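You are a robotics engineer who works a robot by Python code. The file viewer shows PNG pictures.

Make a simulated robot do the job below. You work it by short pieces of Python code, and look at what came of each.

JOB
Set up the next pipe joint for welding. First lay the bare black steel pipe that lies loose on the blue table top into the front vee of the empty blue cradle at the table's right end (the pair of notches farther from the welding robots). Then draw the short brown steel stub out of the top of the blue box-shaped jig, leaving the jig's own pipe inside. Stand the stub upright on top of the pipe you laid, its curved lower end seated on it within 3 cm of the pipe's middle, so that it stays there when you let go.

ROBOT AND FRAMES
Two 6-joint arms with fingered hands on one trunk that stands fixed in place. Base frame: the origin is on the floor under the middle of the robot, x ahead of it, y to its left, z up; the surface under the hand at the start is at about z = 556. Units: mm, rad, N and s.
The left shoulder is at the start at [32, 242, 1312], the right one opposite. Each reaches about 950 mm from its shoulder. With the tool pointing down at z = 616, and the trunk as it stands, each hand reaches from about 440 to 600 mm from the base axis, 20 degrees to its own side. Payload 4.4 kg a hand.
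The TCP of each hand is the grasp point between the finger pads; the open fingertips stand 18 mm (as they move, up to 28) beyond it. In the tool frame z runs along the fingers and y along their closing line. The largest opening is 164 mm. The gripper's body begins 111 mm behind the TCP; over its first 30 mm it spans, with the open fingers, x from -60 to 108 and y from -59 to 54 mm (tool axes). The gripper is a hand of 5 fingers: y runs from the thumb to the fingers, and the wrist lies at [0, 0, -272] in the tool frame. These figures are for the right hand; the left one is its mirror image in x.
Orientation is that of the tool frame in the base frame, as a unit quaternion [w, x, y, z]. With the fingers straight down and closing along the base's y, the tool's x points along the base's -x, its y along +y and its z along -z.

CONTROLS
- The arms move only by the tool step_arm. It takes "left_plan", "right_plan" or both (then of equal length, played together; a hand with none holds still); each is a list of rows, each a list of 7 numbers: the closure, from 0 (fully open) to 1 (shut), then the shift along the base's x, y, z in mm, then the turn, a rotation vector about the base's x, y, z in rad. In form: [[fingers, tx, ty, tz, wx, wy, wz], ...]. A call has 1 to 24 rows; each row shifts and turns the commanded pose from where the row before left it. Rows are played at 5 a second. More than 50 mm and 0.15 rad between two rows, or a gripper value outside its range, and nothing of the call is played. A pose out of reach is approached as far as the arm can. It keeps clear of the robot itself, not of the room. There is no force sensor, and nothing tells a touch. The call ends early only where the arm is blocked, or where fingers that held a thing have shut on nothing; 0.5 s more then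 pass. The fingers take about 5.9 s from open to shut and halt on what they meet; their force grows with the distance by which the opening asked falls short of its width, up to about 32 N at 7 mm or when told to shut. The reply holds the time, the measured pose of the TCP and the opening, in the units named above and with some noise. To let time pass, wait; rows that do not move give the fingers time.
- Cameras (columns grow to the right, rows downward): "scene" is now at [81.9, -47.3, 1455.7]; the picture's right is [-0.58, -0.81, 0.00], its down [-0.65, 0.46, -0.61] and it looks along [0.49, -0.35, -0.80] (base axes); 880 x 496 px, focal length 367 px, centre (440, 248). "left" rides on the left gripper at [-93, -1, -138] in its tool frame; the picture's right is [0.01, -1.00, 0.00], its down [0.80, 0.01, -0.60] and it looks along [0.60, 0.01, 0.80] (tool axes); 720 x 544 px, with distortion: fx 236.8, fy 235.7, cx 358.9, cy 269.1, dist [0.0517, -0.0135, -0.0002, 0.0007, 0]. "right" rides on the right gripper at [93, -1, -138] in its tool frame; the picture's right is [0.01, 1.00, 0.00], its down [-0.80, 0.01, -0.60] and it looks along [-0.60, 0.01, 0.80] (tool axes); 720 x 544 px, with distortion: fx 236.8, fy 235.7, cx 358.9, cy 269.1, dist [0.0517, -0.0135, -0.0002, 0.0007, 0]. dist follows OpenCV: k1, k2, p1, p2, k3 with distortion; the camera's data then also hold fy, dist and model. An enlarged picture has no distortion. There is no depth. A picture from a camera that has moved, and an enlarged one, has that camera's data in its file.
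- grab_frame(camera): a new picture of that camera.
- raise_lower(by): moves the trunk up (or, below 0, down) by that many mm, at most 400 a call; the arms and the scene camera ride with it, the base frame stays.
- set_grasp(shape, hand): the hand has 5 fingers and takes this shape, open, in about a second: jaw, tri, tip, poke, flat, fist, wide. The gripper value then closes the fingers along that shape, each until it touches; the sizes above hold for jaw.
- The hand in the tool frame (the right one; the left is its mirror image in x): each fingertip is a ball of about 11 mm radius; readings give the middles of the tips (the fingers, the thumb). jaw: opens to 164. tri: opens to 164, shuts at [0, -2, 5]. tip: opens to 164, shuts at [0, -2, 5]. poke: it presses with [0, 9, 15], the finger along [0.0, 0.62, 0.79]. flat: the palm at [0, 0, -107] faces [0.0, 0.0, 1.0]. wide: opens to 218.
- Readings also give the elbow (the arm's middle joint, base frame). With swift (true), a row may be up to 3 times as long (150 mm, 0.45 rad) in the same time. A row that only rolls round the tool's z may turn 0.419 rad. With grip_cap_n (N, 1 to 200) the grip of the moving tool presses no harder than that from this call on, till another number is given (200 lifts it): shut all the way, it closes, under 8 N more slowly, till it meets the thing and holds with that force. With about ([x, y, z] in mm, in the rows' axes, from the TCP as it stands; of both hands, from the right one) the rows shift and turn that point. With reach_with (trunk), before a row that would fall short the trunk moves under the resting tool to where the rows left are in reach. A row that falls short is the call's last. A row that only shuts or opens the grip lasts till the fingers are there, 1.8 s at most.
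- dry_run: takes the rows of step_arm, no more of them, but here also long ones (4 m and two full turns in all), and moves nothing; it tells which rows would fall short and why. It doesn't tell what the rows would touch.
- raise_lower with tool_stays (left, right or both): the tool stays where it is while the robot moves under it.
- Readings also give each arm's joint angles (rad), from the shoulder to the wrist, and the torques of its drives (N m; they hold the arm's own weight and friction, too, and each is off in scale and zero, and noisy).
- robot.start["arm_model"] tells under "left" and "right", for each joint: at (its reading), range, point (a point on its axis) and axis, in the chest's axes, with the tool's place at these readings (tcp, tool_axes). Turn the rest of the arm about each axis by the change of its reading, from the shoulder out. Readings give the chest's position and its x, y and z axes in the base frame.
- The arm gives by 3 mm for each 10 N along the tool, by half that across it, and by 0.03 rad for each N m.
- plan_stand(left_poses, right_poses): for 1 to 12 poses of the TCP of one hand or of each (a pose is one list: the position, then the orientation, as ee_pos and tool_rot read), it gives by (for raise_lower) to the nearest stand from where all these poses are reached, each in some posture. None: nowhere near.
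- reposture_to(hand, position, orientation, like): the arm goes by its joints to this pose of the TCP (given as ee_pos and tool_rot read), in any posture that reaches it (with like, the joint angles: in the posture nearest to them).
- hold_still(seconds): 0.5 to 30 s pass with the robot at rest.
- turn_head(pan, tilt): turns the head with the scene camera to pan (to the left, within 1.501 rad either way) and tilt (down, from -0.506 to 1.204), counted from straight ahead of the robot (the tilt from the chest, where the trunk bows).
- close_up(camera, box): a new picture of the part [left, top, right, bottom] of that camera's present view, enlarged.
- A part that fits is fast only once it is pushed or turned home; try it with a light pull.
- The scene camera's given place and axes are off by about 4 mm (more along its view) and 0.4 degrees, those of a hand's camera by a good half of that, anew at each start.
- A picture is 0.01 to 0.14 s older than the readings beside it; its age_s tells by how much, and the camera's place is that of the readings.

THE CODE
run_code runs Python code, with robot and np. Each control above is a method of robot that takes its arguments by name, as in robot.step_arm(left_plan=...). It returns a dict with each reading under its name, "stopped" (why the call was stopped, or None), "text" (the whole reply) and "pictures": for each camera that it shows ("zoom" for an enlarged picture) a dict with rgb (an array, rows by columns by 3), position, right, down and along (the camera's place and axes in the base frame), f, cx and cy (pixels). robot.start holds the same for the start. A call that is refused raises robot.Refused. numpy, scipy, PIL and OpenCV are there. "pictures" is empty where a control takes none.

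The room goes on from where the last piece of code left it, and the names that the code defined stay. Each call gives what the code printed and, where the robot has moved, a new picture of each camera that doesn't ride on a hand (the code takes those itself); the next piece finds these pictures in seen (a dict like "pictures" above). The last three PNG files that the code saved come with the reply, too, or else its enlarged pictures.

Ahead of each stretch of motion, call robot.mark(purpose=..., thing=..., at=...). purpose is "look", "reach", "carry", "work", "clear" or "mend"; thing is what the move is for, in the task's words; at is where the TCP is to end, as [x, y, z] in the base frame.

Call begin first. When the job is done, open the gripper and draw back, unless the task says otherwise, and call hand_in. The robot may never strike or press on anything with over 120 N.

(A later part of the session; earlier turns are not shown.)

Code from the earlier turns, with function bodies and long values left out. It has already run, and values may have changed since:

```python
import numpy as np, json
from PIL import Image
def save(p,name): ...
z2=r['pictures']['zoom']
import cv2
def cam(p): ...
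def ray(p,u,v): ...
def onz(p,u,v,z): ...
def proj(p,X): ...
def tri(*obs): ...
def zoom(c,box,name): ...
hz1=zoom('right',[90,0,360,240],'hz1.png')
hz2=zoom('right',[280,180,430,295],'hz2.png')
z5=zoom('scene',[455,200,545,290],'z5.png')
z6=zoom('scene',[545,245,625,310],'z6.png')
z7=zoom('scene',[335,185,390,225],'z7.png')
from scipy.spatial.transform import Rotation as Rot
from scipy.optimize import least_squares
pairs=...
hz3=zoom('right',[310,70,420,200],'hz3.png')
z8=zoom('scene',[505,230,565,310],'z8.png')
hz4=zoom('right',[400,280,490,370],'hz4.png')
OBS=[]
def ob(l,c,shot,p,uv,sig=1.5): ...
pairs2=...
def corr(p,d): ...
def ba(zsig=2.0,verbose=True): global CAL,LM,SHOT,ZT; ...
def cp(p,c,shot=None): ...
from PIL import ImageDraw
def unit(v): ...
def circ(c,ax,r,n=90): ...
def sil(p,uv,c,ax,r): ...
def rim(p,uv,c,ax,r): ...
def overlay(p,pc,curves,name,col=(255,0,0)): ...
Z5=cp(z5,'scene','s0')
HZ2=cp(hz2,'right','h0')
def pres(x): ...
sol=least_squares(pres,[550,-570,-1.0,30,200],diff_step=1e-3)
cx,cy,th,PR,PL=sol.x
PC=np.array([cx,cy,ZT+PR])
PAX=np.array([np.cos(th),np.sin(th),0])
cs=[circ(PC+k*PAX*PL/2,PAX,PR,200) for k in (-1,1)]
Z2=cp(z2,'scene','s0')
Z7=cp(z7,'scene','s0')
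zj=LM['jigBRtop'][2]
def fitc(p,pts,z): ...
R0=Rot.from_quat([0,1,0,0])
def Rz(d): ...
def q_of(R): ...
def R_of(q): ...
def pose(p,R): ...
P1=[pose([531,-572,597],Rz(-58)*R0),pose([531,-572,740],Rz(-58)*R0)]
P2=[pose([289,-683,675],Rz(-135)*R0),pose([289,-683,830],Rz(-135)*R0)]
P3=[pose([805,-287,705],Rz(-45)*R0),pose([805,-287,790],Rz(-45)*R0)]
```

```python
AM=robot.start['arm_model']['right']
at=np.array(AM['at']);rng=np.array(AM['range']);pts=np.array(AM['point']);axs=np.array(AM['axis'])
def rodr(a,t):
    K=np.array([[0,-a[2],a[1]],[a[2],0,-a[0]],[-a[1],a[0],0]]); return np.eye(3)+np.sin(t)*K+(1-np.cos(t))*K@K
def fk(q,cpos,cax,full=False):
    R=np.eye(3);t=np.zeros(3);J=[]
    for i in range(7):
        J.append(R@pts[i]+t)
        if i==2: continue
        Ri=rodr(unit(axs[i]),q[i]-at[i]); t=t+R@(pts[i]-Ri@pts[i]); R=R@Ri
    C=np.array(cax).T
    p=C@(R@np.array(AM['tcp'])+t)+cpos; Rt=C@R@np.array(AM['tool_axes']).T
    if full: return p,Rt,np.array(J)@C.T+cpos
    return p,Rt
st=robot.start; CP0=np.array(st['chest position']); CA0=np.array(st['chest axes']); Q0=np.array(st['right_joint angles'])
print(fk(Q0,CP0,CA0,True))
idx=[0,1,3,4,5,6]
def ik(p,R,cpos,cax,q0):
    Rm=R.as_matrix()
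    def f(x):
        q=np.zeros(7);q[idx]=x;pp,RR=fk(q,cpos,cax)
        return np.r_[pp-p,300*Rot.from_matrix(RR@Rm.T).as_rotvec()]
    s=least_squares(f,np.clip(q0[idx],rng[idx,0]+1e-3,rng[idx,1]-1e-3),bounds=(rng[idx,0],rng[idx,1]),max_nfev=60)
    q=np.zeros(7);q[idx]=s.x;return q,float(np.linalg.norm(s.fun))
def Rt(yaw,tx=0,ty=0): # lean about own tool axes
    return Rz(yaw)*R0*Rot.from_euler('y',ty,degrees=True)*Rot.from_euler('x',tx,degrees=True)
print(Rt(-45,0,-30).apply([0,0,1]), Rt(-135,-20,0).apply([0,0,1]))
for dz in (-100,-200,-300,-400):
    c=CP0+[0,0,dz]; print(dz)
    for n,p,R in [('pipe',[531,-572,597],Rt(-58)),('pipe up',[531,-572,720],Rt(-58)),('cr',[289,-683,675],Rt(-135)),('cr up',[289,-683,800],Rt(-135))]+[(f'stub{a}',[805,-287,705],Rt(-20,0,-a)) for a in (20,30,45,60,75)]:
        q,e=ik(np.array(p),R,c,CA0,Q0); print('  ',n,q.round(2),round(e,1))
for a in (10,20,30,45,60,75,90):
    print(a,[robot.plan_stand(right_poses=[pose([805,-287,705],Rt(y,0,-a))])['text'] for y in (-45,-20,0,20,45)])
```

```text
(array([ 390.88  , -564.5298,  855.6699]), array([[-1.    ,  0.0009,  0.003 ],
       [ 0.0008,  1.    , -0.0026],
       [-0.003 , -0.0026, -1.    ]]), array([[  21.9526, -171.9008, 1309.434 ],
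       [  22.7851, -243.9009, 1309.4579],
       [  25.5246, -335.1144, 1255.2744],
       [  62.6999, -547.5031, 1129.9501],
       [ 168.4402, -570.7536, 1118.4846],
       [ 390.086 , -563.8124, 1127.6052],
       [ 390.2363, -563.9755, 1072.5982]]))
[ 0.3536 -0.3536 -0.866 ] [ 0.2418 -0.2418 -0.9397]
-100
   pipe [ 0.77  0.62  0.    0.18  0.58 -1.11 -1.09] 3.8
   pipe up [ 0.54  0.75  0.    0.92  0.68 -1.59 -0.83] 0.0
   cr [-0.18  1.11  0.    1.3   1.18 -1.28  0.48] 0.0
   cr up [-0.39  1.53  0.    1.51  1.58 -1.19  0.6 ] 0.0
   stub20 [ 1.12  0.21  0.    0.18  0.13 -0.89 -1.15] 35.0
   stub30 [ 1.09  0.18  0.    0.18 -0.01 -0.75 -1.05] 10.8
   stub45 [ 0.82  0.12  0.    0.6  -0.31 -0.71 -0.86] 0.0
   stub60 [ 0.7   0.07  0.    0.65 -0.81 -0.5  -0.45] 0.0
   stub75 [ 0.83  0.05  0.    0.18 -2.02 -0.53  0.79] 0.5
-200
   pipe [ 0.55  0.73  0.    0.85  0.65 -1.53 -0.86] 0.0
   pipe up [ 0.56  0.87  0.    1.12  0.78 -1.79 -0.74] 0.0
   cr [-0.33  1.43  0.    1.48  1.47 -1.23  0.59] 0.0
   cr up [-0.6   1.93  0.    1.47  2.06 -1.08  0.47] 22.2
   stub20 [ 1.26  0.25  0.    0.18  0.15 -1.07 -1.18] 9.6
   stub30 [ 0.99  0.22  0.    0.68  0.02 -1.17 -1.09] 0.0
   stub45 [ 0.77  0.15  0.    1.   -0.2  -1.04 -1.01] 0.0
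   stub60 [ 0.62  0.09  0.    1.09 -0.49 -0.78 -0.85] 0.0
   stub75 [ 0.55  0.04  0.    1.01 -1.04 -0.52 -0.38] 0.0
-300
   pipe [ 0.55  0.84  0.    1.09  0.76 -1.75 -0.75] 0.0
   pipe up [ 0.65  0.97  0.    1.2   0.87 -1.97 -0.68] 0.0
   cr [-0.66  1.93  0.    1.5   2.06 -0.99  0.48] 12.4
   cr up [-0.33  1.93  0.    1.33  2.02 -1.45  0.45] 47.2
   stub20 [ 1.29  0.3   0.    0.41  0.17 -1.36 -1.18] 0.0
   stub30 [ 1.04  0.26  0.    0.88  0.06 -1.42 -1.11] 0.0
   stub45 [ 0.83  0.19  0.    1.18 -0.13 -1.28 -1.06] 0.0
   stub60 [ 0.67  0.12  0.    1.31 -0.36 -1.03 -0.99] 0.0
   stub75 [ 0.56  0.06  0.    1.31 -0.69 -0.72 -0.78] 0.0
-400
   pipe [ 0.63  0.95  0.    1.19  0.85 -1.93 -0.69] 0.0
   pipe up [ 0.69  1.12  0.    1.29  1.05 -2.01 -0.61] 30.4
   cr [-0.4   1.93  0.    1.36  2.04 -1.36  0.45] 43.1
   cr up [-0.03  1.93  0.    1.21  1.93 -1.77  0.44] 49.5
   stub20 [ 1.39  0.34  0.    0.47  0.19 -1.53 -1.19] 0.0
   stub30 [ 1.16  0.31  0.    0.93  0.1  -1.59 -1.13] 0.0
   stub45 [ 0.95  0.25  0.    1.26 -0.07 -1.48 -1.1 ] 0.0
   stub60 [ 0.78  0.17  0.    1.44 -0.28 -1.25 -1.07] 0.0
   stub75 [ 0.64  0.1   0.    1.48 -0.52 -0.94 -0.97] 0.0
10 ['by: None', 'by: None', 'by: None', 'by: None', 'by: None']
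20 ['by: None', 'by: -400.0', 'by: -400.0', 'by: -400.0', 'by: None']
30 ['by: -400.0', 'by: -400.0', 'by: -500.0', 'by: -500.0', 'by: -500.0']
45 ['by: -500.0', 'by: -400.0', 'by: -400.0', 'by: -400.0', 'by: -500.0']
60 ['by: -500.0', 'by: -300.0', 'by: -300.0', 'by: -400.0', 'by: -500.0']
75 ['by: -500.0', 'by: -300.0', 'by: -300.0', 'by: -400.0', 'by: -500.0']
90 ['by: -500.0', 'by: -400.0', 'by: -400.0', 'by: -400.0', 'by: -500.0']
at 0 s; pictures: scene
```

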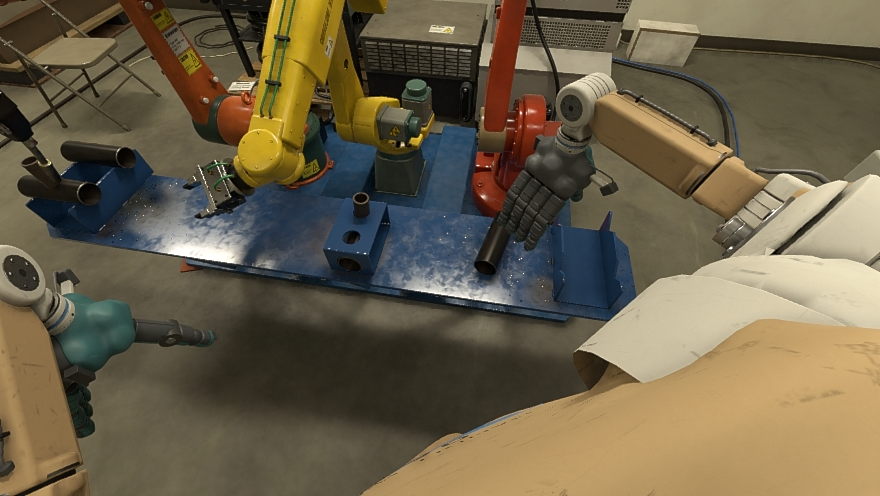

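```python
ST=robot.start
def cur(): return np.array(ST['right_ee_pos'],float),R_of(ST['right_tool_rot'])
def dry(ps,g=0):
    p0,Ra=cur(); rows=[]
    for p,R in ps:
        rows.append([g]+list(map(float,np.array(p)-p0))+list(map(float,(R*Ra.inv()).as_rotvec()))); p0=np.array(p,float);Ra=R
    return robot.dry_run(right_plan=rows)['text']
print(dry([([531,-572,740],Rt(-58)),([531,-572,597],Rt(-58))]))
print(dry([([531,-572,740],Rt(-58))]))
print(dry([([289,-683,800],Rt(-135)),([289,-683,675],Rt(-135))]))
print(dry([([805,-287,705],Rt(-20,0,-45))]))
print(dry([([805,-287,705],Rt(-20,0,-30))]))
for z in (597,650,700,740,800,850):
    print(z,robot.plan_stand(right_poses=[pose([531,-572,z],Rt(-58))])['text'],robot.plan_stand(right_poses=[pose([289,-683,z],Rt(-135))])['text'])
```

```text
right hand would fall short: row 2 (row 2: the arm is stretched; short by 101.0 mm and 0.0 rad; the last pose is in reach with the trunk moved by -200.0 mm; with reach_with the robot looks for a place from which the rows are in reach)
right fingertips at the last pose, as now bent (base frame): [[585.0, -485.0, 593.0], [601.0, -510.0, 593.0], [615.0, -534.0, 593.0], [631.0, -558.0, 593.0], [448.0, -622.0, 596.0]]
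every row is in reach
right fingertips at the last pose, as now bent (base frame): [[585.0, -485.0, 736.0], [601.0, -510.0, 736.0], [615.0, -534.0, 736.0], [631.0, -558.0, 736.0], [448.0, -622.0, 739.0]]
every row is in reach
right fingertips at the last pose, as now bent (base frame): [[383.0, -717.0, 671.0], [363.0, -738.0, 671.0], [343.0, -758.0, 671.0], [322.0, -778.0, 671.0], [219.0, -614.0, 674.0]]
right hand would fall short: row 1 (row 1: the arm is stretched; short by 45.0 mm and 0.07 rad; the last pose is in reach with the trunk moved by -150.0 mm; with reach_with the robot looks for a place from which the rows are in reach)
right fingertips at the last pose, as now bent (base frame): [[811.0, -190.0, 673.0], [830.0, -197.0, 693.0], [849.0, -204.0, 713.0], [868.0, -211.0, 733.0], [773.0, -377.0, 705.0]]
right hand would fall short: row 1 (row 1: the arm is stretched; short by 79.0 mm and 0.087 rad; the last pose is in reach with the trunk moved by -250.0 mm; with reach_with the robot looks for a place from which the rows are in reach)
right fingertips at the last pose, as now bent (base frame): [[803.0, -187.0, 680.0], [827.0, -196.0, 695.0], [850.0, -204.0, 709.0], [873.0, -213.0, 723.0], [772.0, -377.0, 705.0]]
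597 by: -500.0 by: -200.0
650 by: -500.0 by: -200.0
700 by: -400.0 by: -200.0
740 by: -400.0 by: -100.0
800 by: -400.0 by: -100.0
850 by: -200.0 by: 0.0
at 0 s; pictures: scene
```

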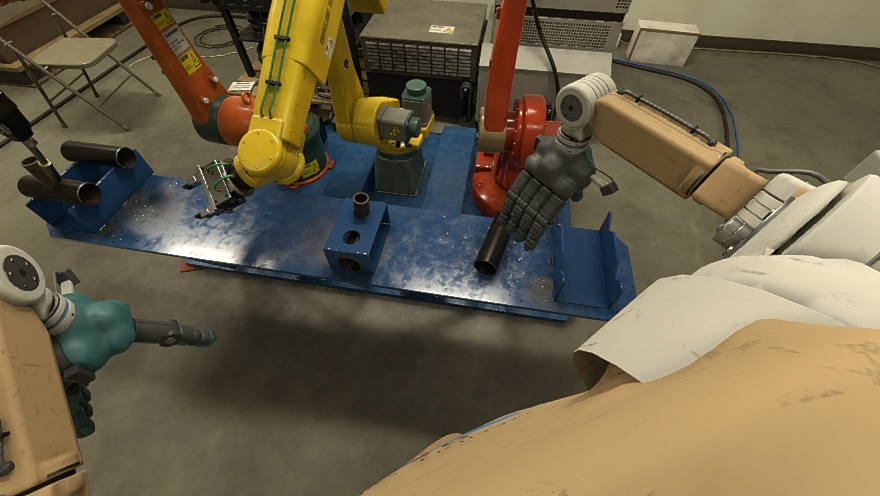

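```python
for dz in (-170,-200,-230):
    c=CP0+[0,0,dz]; print(dz)
    L=[('pipe',[531,-572,597],Rt(-58)),('mid',[420,-630,735],Rt(-95)),('cr up',[289,-683,730],Rt(-135)),('cr',[289,-683,675],Rt(-135)),('cr up2',[300,-672,760],Rt(-135))]
    for y in (-45,-30):
        for a in (25,30,35):
            L+=[(f'stub {y} {a}',[797,-283,715],Rt(y,0,-a)),(f'  place',[295,-677,775],Rt(y-90,0,-a)),(f'  place up',[310,-660,840],Rt(y-90,0,-a))]
    for n,p,R in L:
        q,e=ik(np.array(p),R,c,CA0,Q0); print('  ',n,q.round(2),round(e,1))
print(dry([([531,-572,850],Rt(-58))]))
```

```text
-170
   pipe [ 0.57  0.69  0.    0.74  0.63 -1.45 -0.9 ] 0.0
   mid [ 0.19  1.12  0.    1.36  1.1  -1.65 -0.05] 0.0
   cr up [-0.39  1.53  0.    1.51  1.58 -1.19  0.6 ] 0.0
   cr [-0.28  1.32  0.    1.44  1.37 -1.27  0.57] 0.0
   cr up2 [-0.43  1.64  0.    1.56  1.68 -1.15  0.64] 0.0
   stub -45 25 [ 1.24  0.17  0.    0.18 -0.11 -1.08 -0.59] 14.7
     place [-0.01  1.27  0.    1.62  0.96 -1.88  0.78] 0.0
     place up [ 0.06  1.37  0.    1.68  1.09 -1.98  0.84] 0.0
   stub -45 30 [ 1.23  0.14  0.    0.18 -0.21 -1.05 -0.52] 6.7
     place [ 0.05  1.18  0.    1.61  0.8  -2.    0.75] 0.0
     place up [ 0.05  1.35  0.    1.71  1.03 -2.01  0.85] 15.1
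   stub -45 35 [ 1.21  0.11  0.    0.18 -0.33 -1.01 -0.43] 0.1
     place [ 0.03  1.16  0.    1.63  0.74 -2.01  0.74] 18.0
     place up [ 0.01  1.37  0.    1.75  1.   -2.01  0.86] 33.5
   stub -30 25 [ 1.23  0.2   0.    0.18 -0.   -1.02 -0.9 ] 0.1
     place [-0.13  1.35  0.    1.74  0.98 -1.75  0.64] 0.0
     place up [-0.07  1.48  0.    1.8   1.14 -1.81  0.7 ] 0.0
   stub -30 30 [ 1.02  0.17  0.    0.57 -0.1  -1.15 -0.86] 0.0
     place [-0.07  1.25  0.    1.75  0.82 -1.87  0.61] 0.0
     place up [ 0.01  1.36  0.    1.81  0.96 -1.97  0.67] 0.0
   stub -30 35 [ 0.93  0.15  0.    0.72 -0.19 -1.14 -0.83] 0.0
     place [-0.02  1.15  0.    1.76  0.65 -1.98  0.57] 0.0
     place up [-0.    1.33  0.    1.84  0.88 -2.01  0.67] 11.9
-200
   pipe [ 0.55  0.73  0.    0.85  0.65 -1.53 -0.86] 0.0
   mid [ 0.19  1.18  0.    1.39  1.16 -1.68 -0.02] 0.0
   cr up [-0.5   1.69  0.    1.54  1.75 -1.09  0.59] 0.0
   cr [-0.33  1.43  0.    1.48  1.47 -1.23  0.59] 0.0
   cr up2 [-0.67  1.93  0.    1.56  2.02 -0.93  0.54] 1.8
   stub -45 25 [ 1.28  0.18  0.    0.18 -0.09 -1.13 -0.6 ] 8.5
     place [-0.02  1.35  0.    1.65  1.05 -1.89  0.81] 0.0
     place up [ 0.07  1.44  0.    1.69  1.17 -1.99  0.86] 0.0
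   stub -45 30 [ 1.27  0.15  0.    0.18 -0.2  -1.1  -0.54] 0.1
     place [ 0.04  1.26  0.    1.65  0.9  -2.01  0.78] 2.2
     place up [ 0.05  1.44  0.    1.73  1.12 -2.01  0.87] 15.4
   stub -45 35 [ 1.1   0.12  0.    0.49 -0.31 -1.21 -0.52] 0.0
     place [ 0.01  1.26  0.    1.68  0.86 -2.01  0.78] 21.0
     place up [ 0.01  1.46  0.    1.77  1.1  -2.01  0.89] 33.0
   stub -30 25 [ 1.13  0.21  0.    0.47 -0.   -1.22 -0.91] 0.0
     place [-0.15  1.46  0.    1.77  1.09 -1.72  0.67] 0.0
     place up [-0.08  1.6   0.    1.8   1.25 -1.77  0.72] 0.0
   stub -30 30 [ 1.01  0.18  0.    0.68 -0.09 -1.24 -0.88] 0.0
     place [-0.08  1.35  0.    1.78  0.92 -1.87  0.65] 0.0
     place up [ 0.01  1.45  0.    1.82  1.06 -1.96  0.69] 0.0
   stub -30 35 [ 0.93  0.16  0.    0.81 -0.18 -1.23 -0.86] 0.0
     place [-0.02  1.24  0.    1.79  0.75 -2.    0.61] 0.0
     place up [ 0.01  1.42  0.    1.86  0.98 -2.01  0.7 ] 11.1
-230
   pipe [ 0.54  0.76  0.    0.94  0.68 -1.6  -0.82] 0.0
   mid [ 0.21  1.23  0.    1.42  1.22 -1.71  0.  ] 0.0
   cr up [-0.7   1.93  0.    1.52  2.05 -0.93  0.49] 5.9
   cr [-0.41  1.55  0.    1.52  1.6  -1.18  0.6 ] 0.0
   cr up2 [-0.6   1.93  0.    1.52  2.02 -1.04  0.53] 14.3
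   stub -45 25 [ 1.32  0.19  0.    0.18 -0.08 -1.18 -0.62] 3.4
     place [-0.02  1.44  0.    1.67  1.15 -1.88  0.83] 0.0
     place up [ 0.08  1.52  0.    1.69  1.25 -1.99  0.86] 0.0
   stub -45 30 [ 1.18  0.16  0.    0.46 -0.19 -1.28 -0.59] 0.0
     place [ 0.04  1.35  0.    1.67  1.   -2.01  0.81] 3.7
     place up [ 0.06  1.52  0.    1.74  1.21 -2.01  0.88] 15.3
   stub -45 35 [ 1.09  0.13  0.    0.61 -0.29 -1.31 -0.56] 0.0
     place [ 0.    1.36  0.    1.71  0.97 -2.01  0.82] 21.9
     place up [ 0.02  1.54  0.    1.78  1.19 -2.01  0.9 ] 32.0
   stub -30 25 [ 1.12  0.22  0.    0.58  0.01 -1.32 -0.92] 0.0
     place [-0.18  1.58  0.    1.78  1.21 -1.67  0.7 ] 0.0
     place up [-0.12  1.74  0.    1.8   1.38 -1.7   0.72] 0.0
   stub -30 30 [ 1.02  0.2   0.    0.76 -0.07 -1.33 -0.9 ] 0.0
     place [-0.09  1.45  0.    1.8   1.03 -1.85  0.68] 0.0
     place up [ 0.02  1.55  0.    1.83  1.16 -1.94  0.71] 0.0
   stub -30 35 [ 0.94  0.17  0.    0.88 -0.16 -1.3  -0.88] 0.0
     place [-0.02  1.33  0.    1.81  0.85 -2.    0.64] 0.0
     place up [ 0.02  1.51  0.    1.87  1.07 -2.01  0.72] 9.7
every row is in reach
right fingertips at the last pose, as now bent (base frame): [[585.0, -485.0, 846.0], [601.0, -510.0, 846.0], [615.0, -534.0, 846.0], [631.0, -558.0, 846.0], [448.0, -622.0, 849.0]]
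at 0 s; pictures: scene
```

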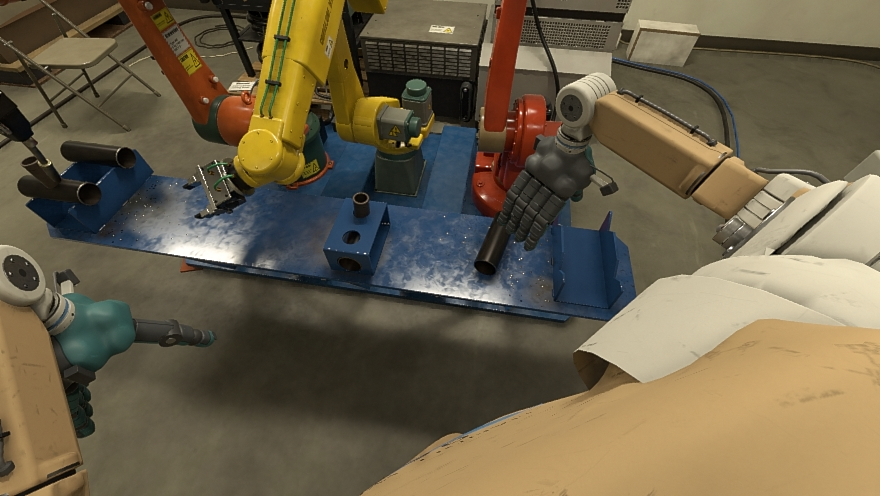

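```python
from scipy.spatial.transform import Slerp
from scipy.interpolate import PchipInterpolator
def plan(wps,g,step=35,rstep=0.11,n=None,start=None,ease=True):
    p0,Ra=start or cur()
    P=np.array([p0]+[np.array(w[0],float) for w in wps]); Rs=Rot.concatenate([Ra]+[w[1] for w in wps])
    seg=[max(np.linalg.norm(P[i+1]-P[i])/step,(Rs[i+1]*Rs[i].inv()).magnitude()/rstep,1e-3) for i in range(len(wps))]
    T=np.r_[0,np.cumsum(seg)]
    if n is None: n=int(min(24,max(2,np.ceil(T[-1]*1.25))))
    u=np.linspace(0,1,n+1)
    if ease: u=0.5*u+0.5*(3*u**2-2*u**3)
    t=np.clip(u*T[-1],0,T[-1]); PP=PchipInterpolator(T,P)(t); RR=Slerp(T,Rs)(t)
    gs=np.interp(t,T,g) if np.ndim(g) else np.full(n+1,g)
    return [[float(gs[i+1])]+list(map(float,PP[i+1]-PP[i]))+list(map(float,(RR[i+1]*RR[i].inv()).as_rotvec())) for i in range(n)]
def upd(r):
    global ST; ST=r
    p,R=cur()
    print('t',r['t'],'stopped',r['stopped'],'pos',p,'euler(ZYX rel R0)',(R*R0.inv()).as_euler('ZYX',degrees=True).round(1),'gap',r['right_finger_gap'])
    print('  q',r['right_joint angles'],'tq',r['right_joint torques'],'\n  tips',r['right_fingertips'],'chest',r.get('chest position'))
    return r
def go(rows,**k):
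    d=robot.dry_run(right_plan=rows)['text']
    if 'every row is in reach' not in d: print('NOT PLAYED',d); return None
    return upd(robot.step_arm(right_plan=rows,**k))
def grab(c,name):
    p=robot.grab_frame(camera=c)['pictures'][c]; save(p,name); return p
robot.mark(purpose='reach',thing='bare black steel pipe',at=[531,-572,597])
r=go(plan([([531,-572,850],Rt(-58.1))],0))
print(r['pictures'].keys())
h1=grab('right','h1.png')
```

```text
t 3.4 stopped None pos [ 529.6 -570.8  854.5] euler(ZYX rel R0) [-58.2  -0.1  -0.2] gap 163.9
  q [0.506, 0.803, 0.0, 1.066, 0.726, -1.679, -0.766] tq [14.64, 18.38, -0.08, 7.8, 0.31, -0.04, -0.04] 
  tips [[43.6, 93.1, 6.7], [14.4, 92.7, 7.3], [-14.0, 92.8, 6.8], [-42.9, 92.9, 6.5], [0.0, -95.7, 4.0]] chest [9.9, -2.1, 1308.8]
dict_keys([])
at 3 s; pictures: scene, h1.png
```

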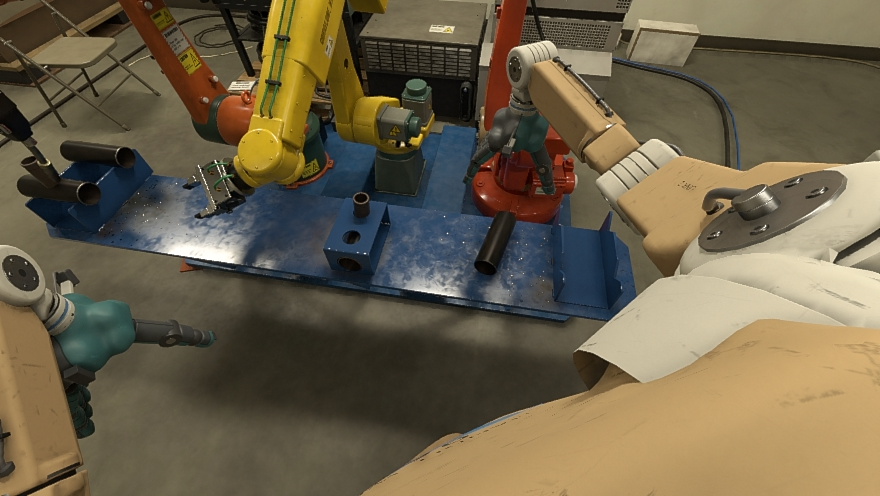

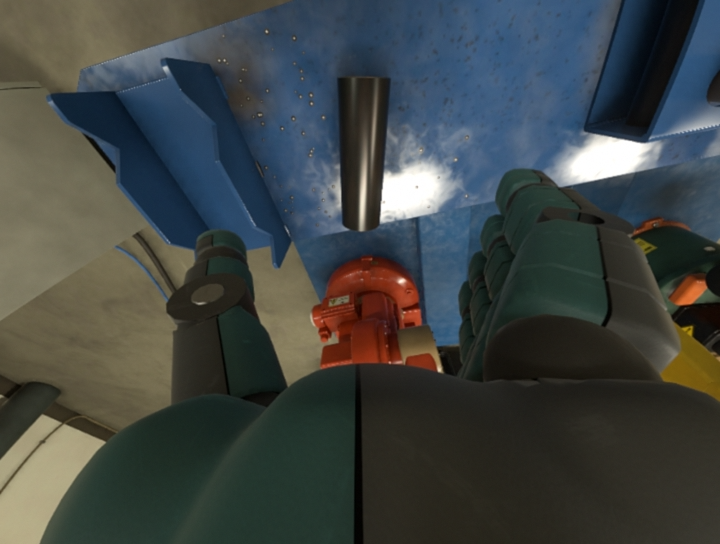

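```python
s1=grab('scene','s1.png')
h1a=zoom('right',[205,15,345,125],'h1a.png')
h1b=zoom('right',[40,40,240,200],'h1b.png')
h1c=zoom('right',[290,120,490,240],'h1c.png')
for nm,p in (('a',h1a),('b',h1b),('c',h1c)):
    pc=cp(p,'right'); print(nm,p['f'])
    print({n:tuple(proj(pc,X)[0].round(0).astype(int).tolist()) for n,X in LM.items() if 0<proj(pc,X)[0][0]<720 and 0<proj(pc,X)[0][1]<546})
```

```text
a 1234.0
{'b20': (79, 237), 'b21': (106, 236), 'b22': (103, 118), 'b23': (317, 93), 'b24': (452, 122), 'b25': (182, 333), 'b26': (219, 419), 'b27': (315, 379), 'b28': (289, 542), 'b32': (444, 513), 'b34': (536, 438), 'b35': (534, 397), 'b36': (498, 192), 'b9': (596, 506)}
b 834.8
{'b20': (624, 75), 'b21': (642, 74), 'b25': (694, 140), 'b26': (719, 198), 'cLbot_in': (593, 289), 'cLbot_out': (607, 285), 'cLtop_in': (605, 411), 'cLtop_out': (618, 408), 'cRtop_in': (288, 490), 'cRtop_out': (278, 495)}
c 862.8
{'b0': (467, 168), 'b1': (462, 214), 'b2': (453, 300), 'b3': (590, 203), 'b32': (12, 58), 'b33': (46, 108), 'b34': (76, 6), 'b4': (627, 128), 'b40': (4, 337), 'b5': (531, 266), 'b6': (497, 371), 'b7': (71, 186), 'b8': (76, 171), 'b9': (118, 53)}
at 3 s; pictures: h1a.png, h1b.png, h1c.png
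```

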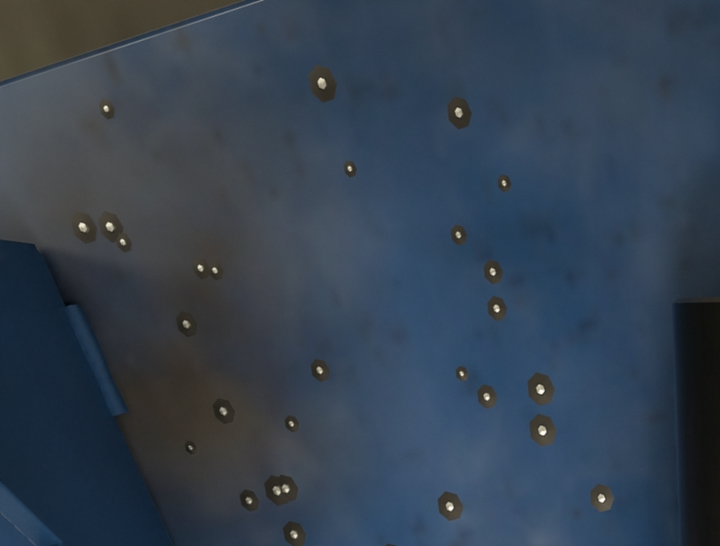

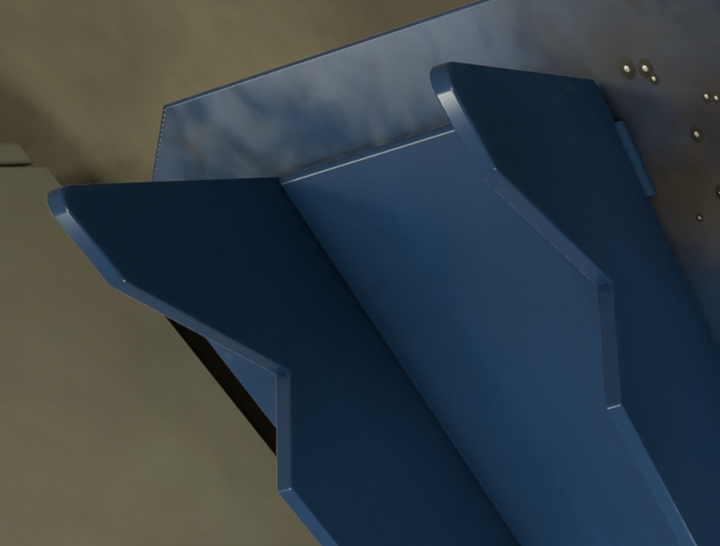

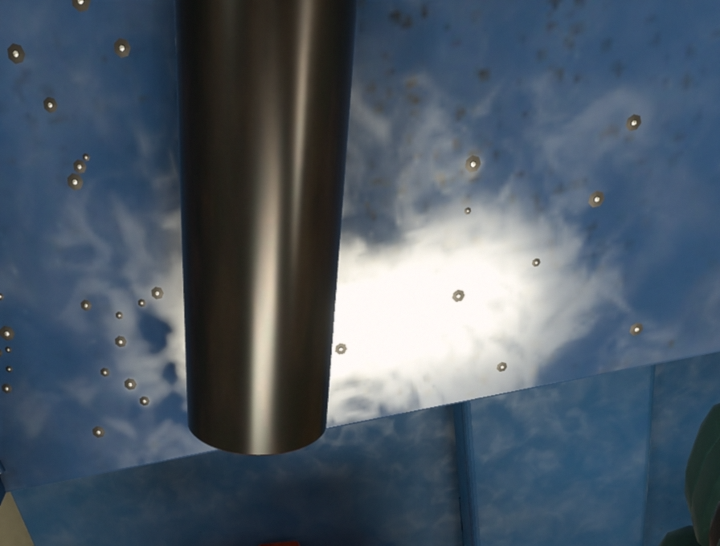

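```python
for n,uv in dict(b20=(83,228),b21=(110,226),b22=(106,109),b23=(322,84),b24=(459,112),b25=(186,324),b26=(224,411),b27=(320,370),b28=(294,534),b32=(450,506),b34=(542,430),b35=(540,389),b36=(504,183),b9=(602,498)).items(): ob(n,'right','h1',h1a,uv)
for n,uv in dict(cLbot_in=(598,285),cLbot_out=(612,281),cLtop_in=(607,409),cLtop_out=(622,405),cRtop_in=(291,488),cRtop_out=(278,492),cRbot_in=(290,371),cRbot_out=(276,375)).items(): ob(n,'right','h1',h1b,uv)
ob('cRbot_in','scene','s0',z6,(657,248),3); ob('cRbot_out','scene','s0',z6,(675,250),3)
for n,uv in dict(b0=(473,164),b1=(468,211),b2=(458,296),b3=(597,200),b33=(50,104),b4=(634,122),b40=(7,333),b5=(536,262),b6=(502,367),b7=(75,182),b8=(79,167)).items(): ob(n,'right','h1',h1c,uv)
ba(20,False); print('free zt',ZT); ba(3)
Z5=cp(z5,'scene','s0');HZ2=cp(hz2,'right','h0')
sol=least_squares(pres,[531,-572,-1.014,34.5,200],diff_step=1e-3); print(sol.x,np.degrees(sol.x[2]),sol.fun.round(1))
h1d=zoom('right',[570,0,720,160],'h1d.png')
r=upd(robot.raise_lower(by=-190))
print(r['text'])
h2=grab('right','h2.png')
```

```text
free zt 558.5072203726597
cost 7.155518844495239 zt 557.0475640085438
{'scene': array([-0.5491,  0.9511, -2.93  , -0.005 , -0.0027, -0.0029]), 'right': array([-0.7948,  0.6672,  3.4007, -0.0027,  0.0007,  0.0022])}
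bad []
cLbot_in [ 340.3 -634.6  621.6]
cLbot_out [ 344.5 -630.3  621.5]
cLtop_in [ 366.  -660.5  657. ]
cLtop_out [ 370.1 -656.6  656.2]
cRbot_in [ 242.6 -732.5  621.5]
cRbot_out [ 238.3 -736.8  622. ]
cRtop_in [ 267.8 -758.1  657. ]
cRtop_out [ 264.2 -761.8  657.8]
jigBRbase [ 800.1 -360.4  557.9]
jigBRtop [ 798.2 -361.5  661.6]
[ 533.3985 -571.2806   -1.0137   34.5824  200.288 ] -58.078322351300706 [-0.6  0.2 -0.1  0.1 -0.2  0.2 -0.1 -0.   0.6  0.5  0.2  0.1  0.1  0.5  0.   0.3  0.1  0.3]
t 6.3 stopped None pos [ 529.7 -572.1  664.9] euler(ZYX rel R0) [-58.2  -0.1  -0.2] gap 163.9
  q [0.494, 0.853, 0.0, 1.157, 0.789, -1.686, -0.723] tq [14.2, 18.55, -0.27, 6.97, 0.17, 0.19, -0.08] 
  tips [[43.6, 93.1, 6.7], [14.4, 92.7, 7.3], [-14.0, 92.8, 6.8], [-42.9, 92.9, 6.5], [0.0, -95.7, 4.0]] chest [25.2, -2.2, 1118.4]
t: 6.3
left_ee_pos: [525.6, 241.7, 644.6]
left_tool_rot: [-0.015, 0.0, 1.0, 0.001]
left_finger_gap: 164.0
left_shape: jaw
left_fingertips: [[-43.7, 93.1, 6.3], [-13.9, 93.4, 6.0], [15.0, 93.2, 6.0], [43.7, 93.0, 5.6], [-0.2, -97.0, 2.8]]
left_joint angles: [0.494, 0.175, 0.0, 1.599, 0.209, -2.021, 1.733]
left_joint torques: [17.99, 3.13, 0.34, 9.39, -0.27, 0.06, -0.06]
left_elbow: [220.7, 285.8, 813.1]
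right_ee_pos: [529.7, -572.1, 664.9]
right_tool_rot: [0.0, 0.486, 0.874, -0.002]
right_finger_gap: 163.9
right_shape: jaw
right_fingertips: [[43.6, 93.1, 6.7], [14.4, 92.7, 7.3], [-14.0, 92.8, 6.8], [-42.9, 92.9, 6.5], [0.0, -95.7, 4.0]]
right_joint angles: [0.494, 0.853, 0.0, 1.157, 0.789, -1.686, -0.723]
right_joint torques: [14.2, 18.55, -0.27, 6.97, 0.17, 0.19, -0.08]
right_elbow: [206.4, -491.6, 921.7]
trunk travel left (down, up): [-371.0, 371.0]
chest position: [25.2, -2.2, 1118.4]
chest axes: [[0.997, 0.0002, -0.077], [0.0, 1.0, 0.0021], [0.077, -0.0021, 0.997]]
head pan, tilt: [-0.621, 0.915]
at 6 s; pictures: scene, h1d.png, h2.png
```

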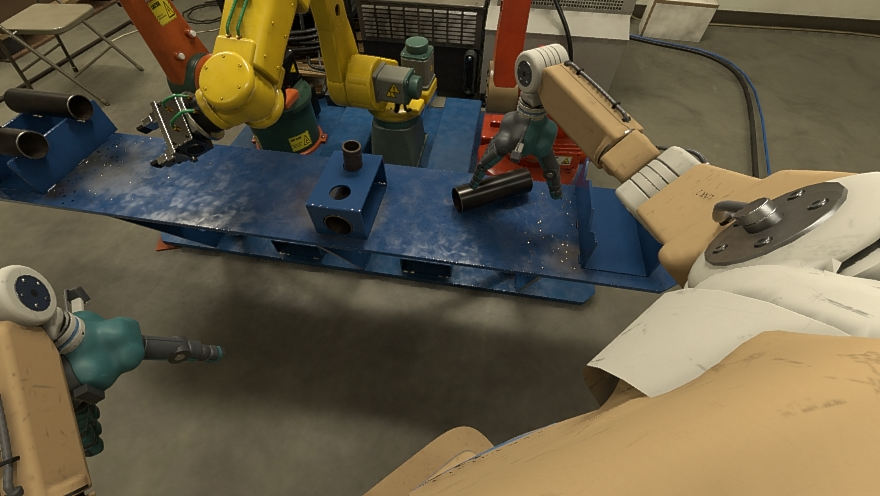

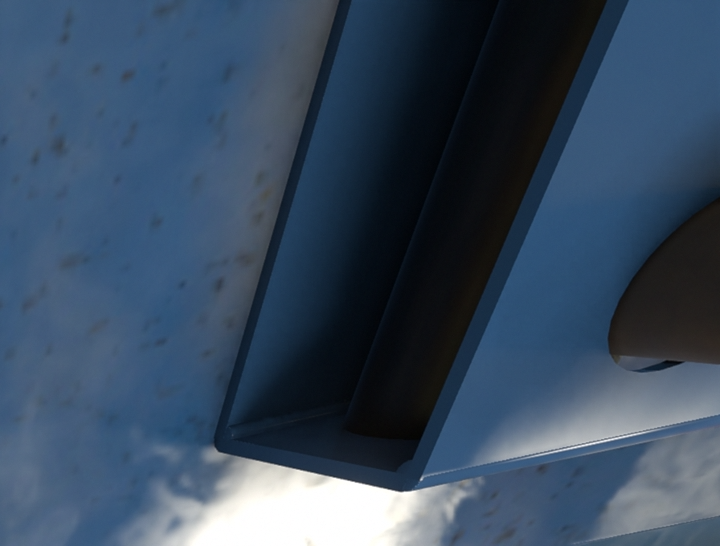

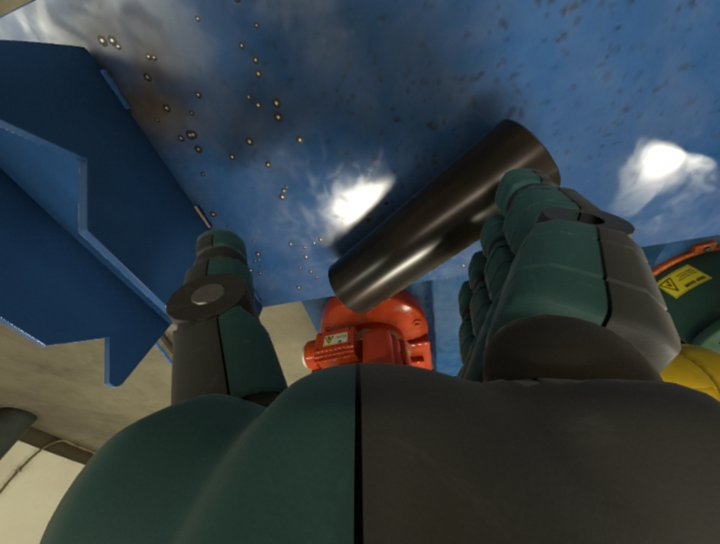

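```python
r=robot.grab_frame(camera='right'); h3=r['pictures']['right']; save(h3,'h3.png'); print(r.get('t'),cam(h3))
z9=zoom('scene',[435,145,575,230],'z9.png'); print(cam(z9))
h3a=zoom('right',[310,105,580,325],'h3a.png')
```

```text
None {'position': array([ 478.8, -492.6,  802.1]), 'right': array([ 0.8423,  0.539 , -0.004 ]), 'down': array([ 0.4325, -0.6713,  0.6019]), 'along': array([ 0.3217, -0.5087, -0.7986]), 'f': 236.8, 'cx': 358.9, 'cy': 269.1, 'fy': 235.7, 'dist': array([ 0.0517, -0.0135, -0.0002,  0.0007,  0.    ]), 'model': 'radial', 'age_s': 0.039}
{'position': array([ 105.1,  -46.6, 1264.4]), 'right': array([-0.5819, -0.8132,  0.002 ]), 'down': array([-0.6483,  0.4624, -0.6049]), 'along': array([ 0.491 , -0.3533, -0.7963]), 'f': 2141.8, 'cx': 60.7, 'cy': 601.0, 'age_s': 0.022}
at 6 s; pictures: h3.png, z9.png, h3a.png
```

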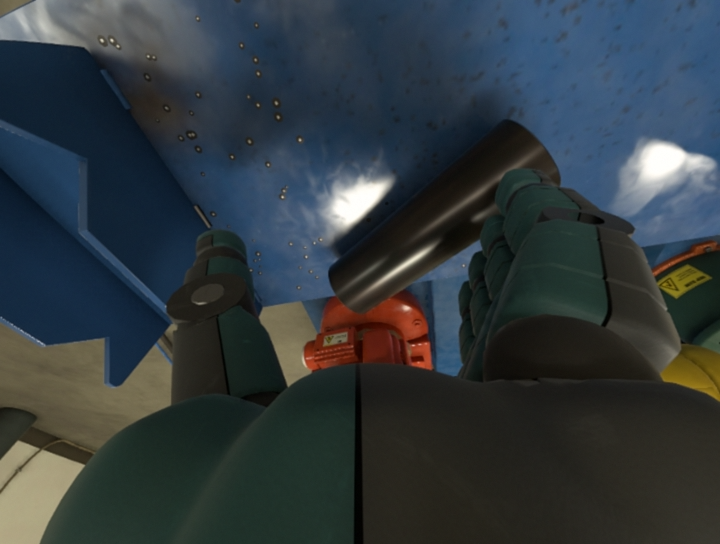

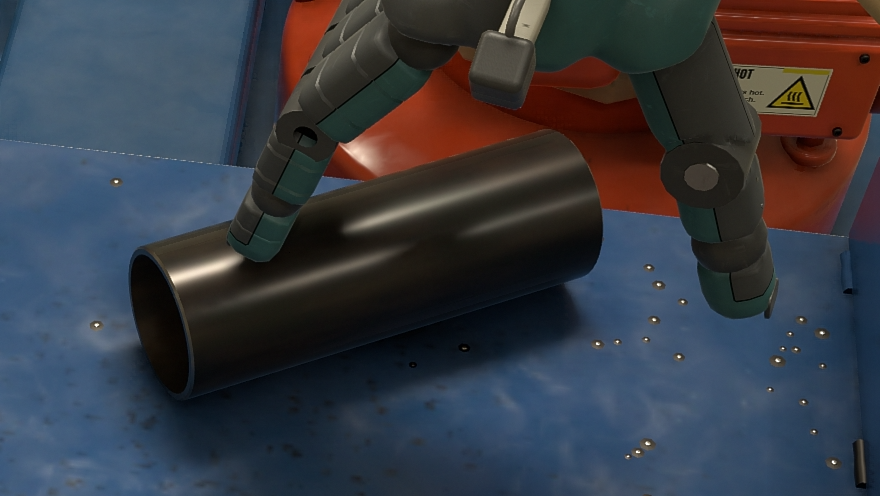

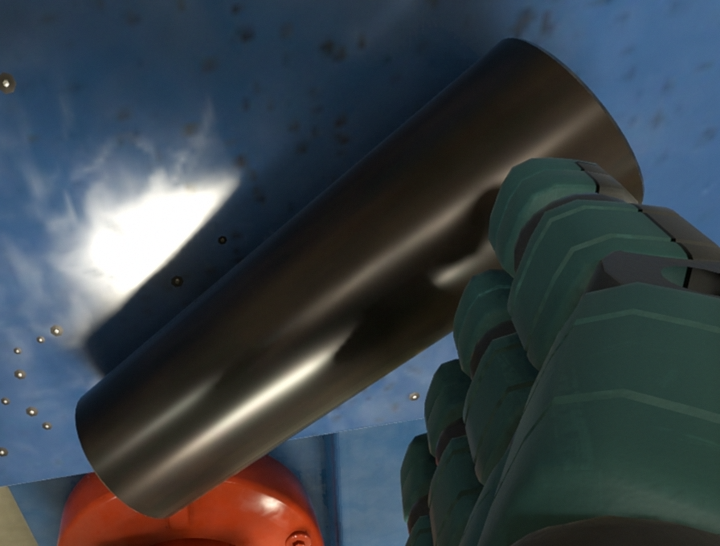

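```python
def autobeads(p,c,shot,rad=10,add=True):
    pc=cp(p,c,shot); g=np.array(p['rgb']).astype(np.float32); lum=g[...,0]
    dog=cv2.GaussianBlur(lum,(0,0),1.5)-cv2.GaussianBlur(lum,(0,0),4); out=[]
    H,W=lum.shape
    for n,X in LM.items():
        if n[0]!='b' or n in('b7','b8','b21'): continue
        u,v=proj(pc,X)[0]
        if not(rad+4<u<W-rad-4 and rad+4<v<H-rad-4): continue
        iu,iv=int(round(u)),int(round(v)); w=dog[iv-rad:iv+rad+1,iu-rad:iu+rad+1]
        j,i=np.unravel_index(w.argmax(),w.shape)
        if w.max()<25 or min(i,j)==0 or max(i,j)==2*rad: continue
        U,V=iu-rad+i,iv-rad+j; ww=np.clip(dog[V-2:V+3,U-2:U+3]-0.4*w.max(),0,None)
        U2=U+(ww.sum(0)@np.arange(-2,3))/ww.sum();V2=V+(ww.sum(1)@np.arange(-2,3))/ww.sum()
        out.append((n,round(float(U2-u),1),round(float(V2-v),1)))
        if add: ob(n,c,shot,p,(U2,V2))
    return out
h3b=zoom('right',[90,5,320,215],'h3b.png')
print(autobeads(h3b,'right','h3')); print(autobeads(h3a,'right','h3')); print(autobeads(z9,'scene','s3'))
z10=zoom('scene',[510,200,630,290],'z10.png'); print(autobeads(z10,'scene','s3',rad=7))
ba(3)
Z9=cp(z9,'scene','s3');H3A=cp(h3a,'right','h3')
def pres2(x):
    cx,cy,th,r,L=x; c=np.array([cx,cy,ZT+r]); ax=np.array([np.cos(th),np.sin(th),0]); n=c-ax*L/2; f=c+ax*L/2
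    e=[sil(H3A,q,c,ax,r) for q in [(497,46),(85,396),(180,510),(450,331)]]
    e+=[sil(Z9,q,c,ax,r) for q in [(145,245),(545,130),(190,398),(585,274)]]
    e+=[rim(Z9,q,n,ax,r) for q in [(129,280),(140,247),(184,399),(194,362)]]
    e+=[rim(H3A,q,n,ax,r) for q in [(513,38),(590,90),(643,182)]]
    e+=[rim(H3A,q,f,ax,r) for q in [(76,420),(110,490),(160,518)]]
    e+=[rim(Z9,q,f,ax,r) for q in [(603,225),(585,158)]]
    return np.array(e)
sol=least_squares(pres2,[600,-580,-1.9,34.5,200],diff_step=1e-3); print(sol.x,np.degrees(sol.x[2]),sol.fun.round(1))
cx,cy,th,_,_=sol.x; PC=np.array([cx,cy,ZT+PR]); PAX=np.array([np.cos(th),np.sin(th),0])
cs=[circ(PC+k*PAX*PL/2,PAX,PR,200) for k in (-1,1)]
overlay(z9,Z9,cs,'o1.png'); overlay(h3a,H3A,cs,'o2.png')
z11=zoom('scene',[315,135,395,185],'z11.png'); print(cam(z11))
```

```text
[('b20', 5.2, -0.4), ('b25', 5.0, -0.2), ('b26', 4.5, -0.3), ('b27', 4.1, -0.3), ('b28', 4.4, -0.2), ('b29', 3.6, -0.6), ('b31', 4.5, 0.8), ('b32', 4.2, 0.7), ('b33', 4.3, 1.2), ('b34', 4.4, 1.3), ('b35', 4.5, 1.3), ('b36', 4.5, 1.6), ('b9', 3.4, 0.8)]
[('b6', 0.4, -1.7)]
[('b30', -0.4, 0.6), ('b4', 0.1, 0.8), ('b40', -0.8, 0.6), ('b41', -0.5, 0.8)]
[('b20', -2.3, 0.5), ('b22', -2.0, 1.0), ('b23', -1.3, 0.7), ('b24', -1.3, 0.6), ('b25', -1.9, 0.6), ('b26', -1.3, 0.6), ('b27', -1.4, 1.1), ('b28', -1.4, 0.6), ('b29', -1.2, 1.3), ('b30', -0.5, 0.5), ('b31', -1.0, 0.4), ('b32', -1.0, 0.4), ('b33', -1.1, 0.2), ('b34', -1.2, 0.8), ('b35', -0.6, 0.8), ('b36', -1.2, 1.1), ('b40', -0.7, 0.5), ('b9', -0.7, 0.8)]
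cost 10.36518384736647 zt 555.8775693536286
{'scene': array([-0.332 ,  0.5483, -5.3983, -0.0052, -0.0037, -0.0021]), 'right': array([-1.1346,  0.8193,  3.1695, -0.0034,  0.0013,  0.0033])}
bad []
cLbot_in [ 340.6 -634.8  620.7]
cLbot_out [ 344.7 -630.5  620.6]
cLtop_in [ 366.3 -660.8  656.3]
cLtop_out [ 370.3 -656.9  655.5]
cRbot_in [ 242.5 -732.9  620.3]
cRbot_out [ 238.2 -737.3  620.8]
cRtop_in [ 267.7 -758.6  656. ]
cRtop_out [ 264.  -762.4  656.8]
jigBRbase [ 802.4 -360.1  557. ]
jigBRtop [ 800.3 -361.3  661. ]
[ 593.5599 -560.2859   -1.7958   34.5978  201.9303] -102.8917152235253 [-0.4 -0.3 -0.1 -0.2  0.3 -0.4 -0.  -0.5  0.6  0.3  0.2  0.9  0.2  0.8  0.6  0.4  0.3  0.4  0.3  0.7]
{'position': array([ 105.1,  -46.6, 1264.4]), 'right': array([-0.5819, -0.8132,  0.002 ]), 'down': array([-0.6483,  0.4624, -0.6049]), 'along': array([ 0.491 , -0.3533, -0.7963]), 'f': 3641.0, 'cx': 1283.2, 'cy': 1121.0, 'age_s': 0.022}
at 6 s; pictures: o1.png, o2.png, z11.png
```

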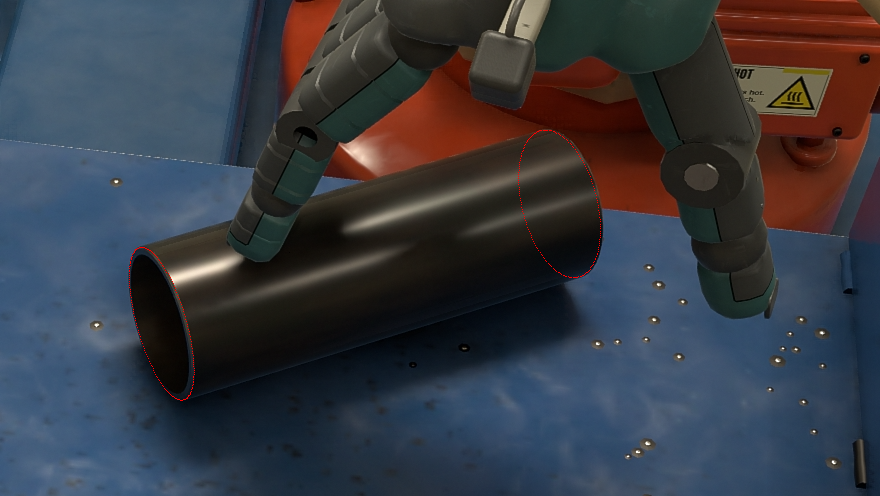

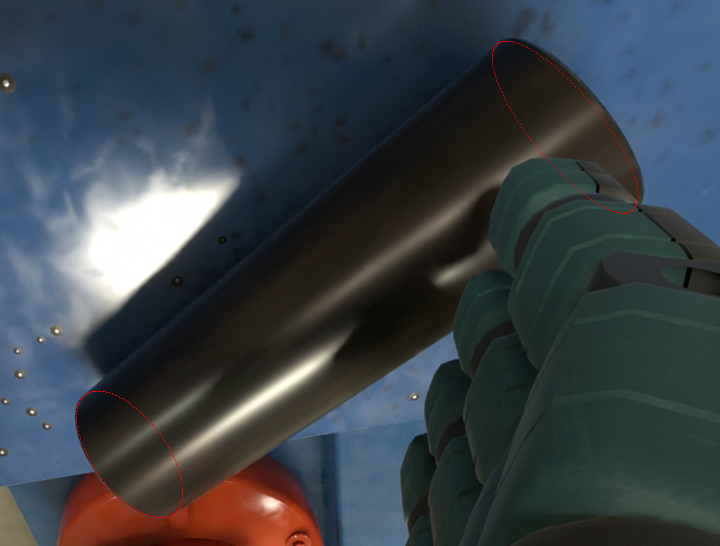

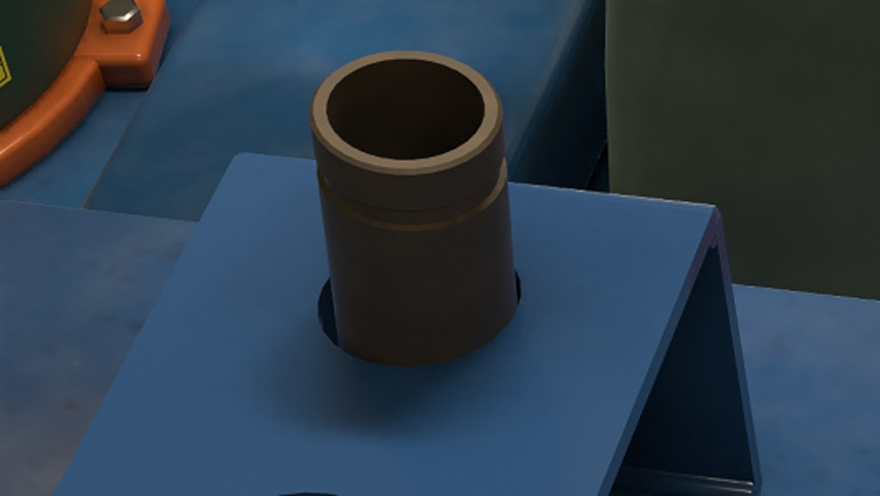

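```python
def chest(): return np.array(ST['chest position']),np.array(ST['chest axes'])
def ikc(p,R):
    c,a=chest(); q=np.array(ST['right_joint angles']); off=cur()[0]-fk(q,c,a)[0]
    qq,e=ik(np.array(p)-off,R,c,a,q); return qq.round(2),round(e,1)
print(fk(np.array(ST['right_joint angles']),*chest())[0])
for tx in (0,-4,-8):
    print(tx,ikc([593.6,-560.3,595],Rt(-102.9,tx)),ikc([291.5,-684,672],Rt(-135,tx)),ikc([291.5,-684,735],Rt(-135,tx)))
    print(dry([([593.6,-560.3,665],Rt(-102.9,tx)),([593.6,-560.3,595],Rt(-102.9,tx))]))
print(dry([([420,-630,730],Rt(-120)),([291.5,-684,730],Rt(-135)),([291.5,-684,672],Rt(-135))]))
```

```text
[ 524.4884 -569.367   669.8771]
0 (array([ 0.79,  0.68,  0.  ,  0.56,  0.58, -1.43, -0.14]), 0.0) (array([-0.41,  1.49,  0.  ,  1.51,  1.56, -1.11,  0.59]), 0.0) (array([-0.75,  1.93,  0.  ,  1.53,  2.09, -0.83,  0.45]), 7.3)
every row is in reach
right fingertips at the last pose, as now bent (base frame): [[693.0, -538.0, 586.0], [687.0, -566.0, 586.0], [681.0, -593.0, 586.0], [674.0, -622.0, 586.0], [500.0, -538.0, 589.0]]
-4 (array([ 0.68,  0.7 ,  0.  ,  0.75,  0.62, -1.42, -0.08]), 0.0) (array([-0.51,  1.56,  0.  ,  1.58,  1.56, -0.96,  0.66]), 0.0) (array([-0.76,  1.93,  0.  ,  1.56,  2.02, -0.76,  0.52]), 18.3)
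every row is in reach
right fingertips at the last pose, as now bent (base frame): [[694.0, -538.0, 593.0], [687.0, -566.0, 593.0], [681.0, -594.0, 593.0], [674.0, -622.0, 593.0], [500.0, -538.0, 582.0]]
-8 (array([ 0.59,  0.71,  0.  ,  0.89,  0.65, -1.39, -0.03]), 0.0) (array([-0.61,  1.64,  0.  ,  1.65,  1.53, -0.8 ,  0.75]), 0.0) (array([-0.77,  1.93,  0.  ,  1.6 ,  1.93, -0.69,  0.61]), 28.4)
every row is in reach
right fingertips at the last pose, as now bent (base frame): [[693.0, -538.0, 599.0], [687.0, -566.0, 599.0], [681.0, -593.0, 599.0], [674.0, -622.0, 599.0], [501.0, -538.0, 576.0]]
every row is in reach
right fingertips at the last pose, as now bent (base frame): [[387.0, -718.0, 663.0], [367.0, -739.0, 663.0], [347.0, -758.0, 663.0], [326.0, -779.0, 663.0], [223.0, -615.0, 666.0]]
at 6 s; pictures: scene
```

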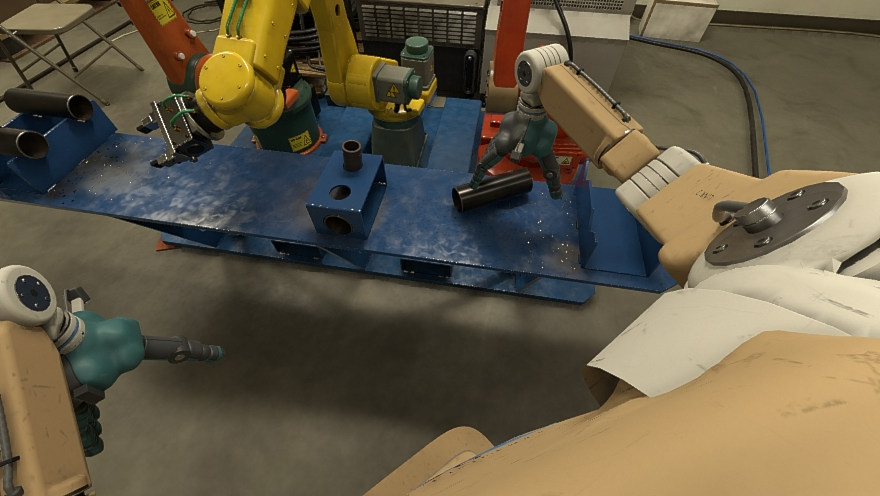

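```python
robot.mark(purpose='reach',thing='bare black steel pipe',at=[593.6,-560.3,596])
rows=plan([([588,-561.5,658],Rt(-98)),([593.6,-560.3,628],Rt(-102.9)),([593.6,-560.3,596],Rt(-102.9))],[0,0.08,0.2,0.25],step=20)
r=go(rows)
h4=grab('right','h4.png')
z12=zoom('scene',[435,140,575,230],'z12.png')
```

```text
t 9.9 stopped None pos [ 593.3 -559.6  594.4] euler(ZYX rel R0) [-102.8   -0.2   -0.1] gap 123.4
  q [0.784, 0.682, 0.0, 0.572, 0.579, -1.429, -0.136] tq [18.45, 16.51, 0.08, 8.95, 0.22, 0.13, -0.09] 
  tips [[43.1, 71.7, 7.2], [14.6, 72.3, 7.5], [-13.9, 71.7, 7.5], [-43.6, 71.9, 6.9], [-0.3, -74.5, 3.3]] chest [26.4, -2.8, 1118.3]
at 10 s; pictures: scene, h4.png, z12.png
```

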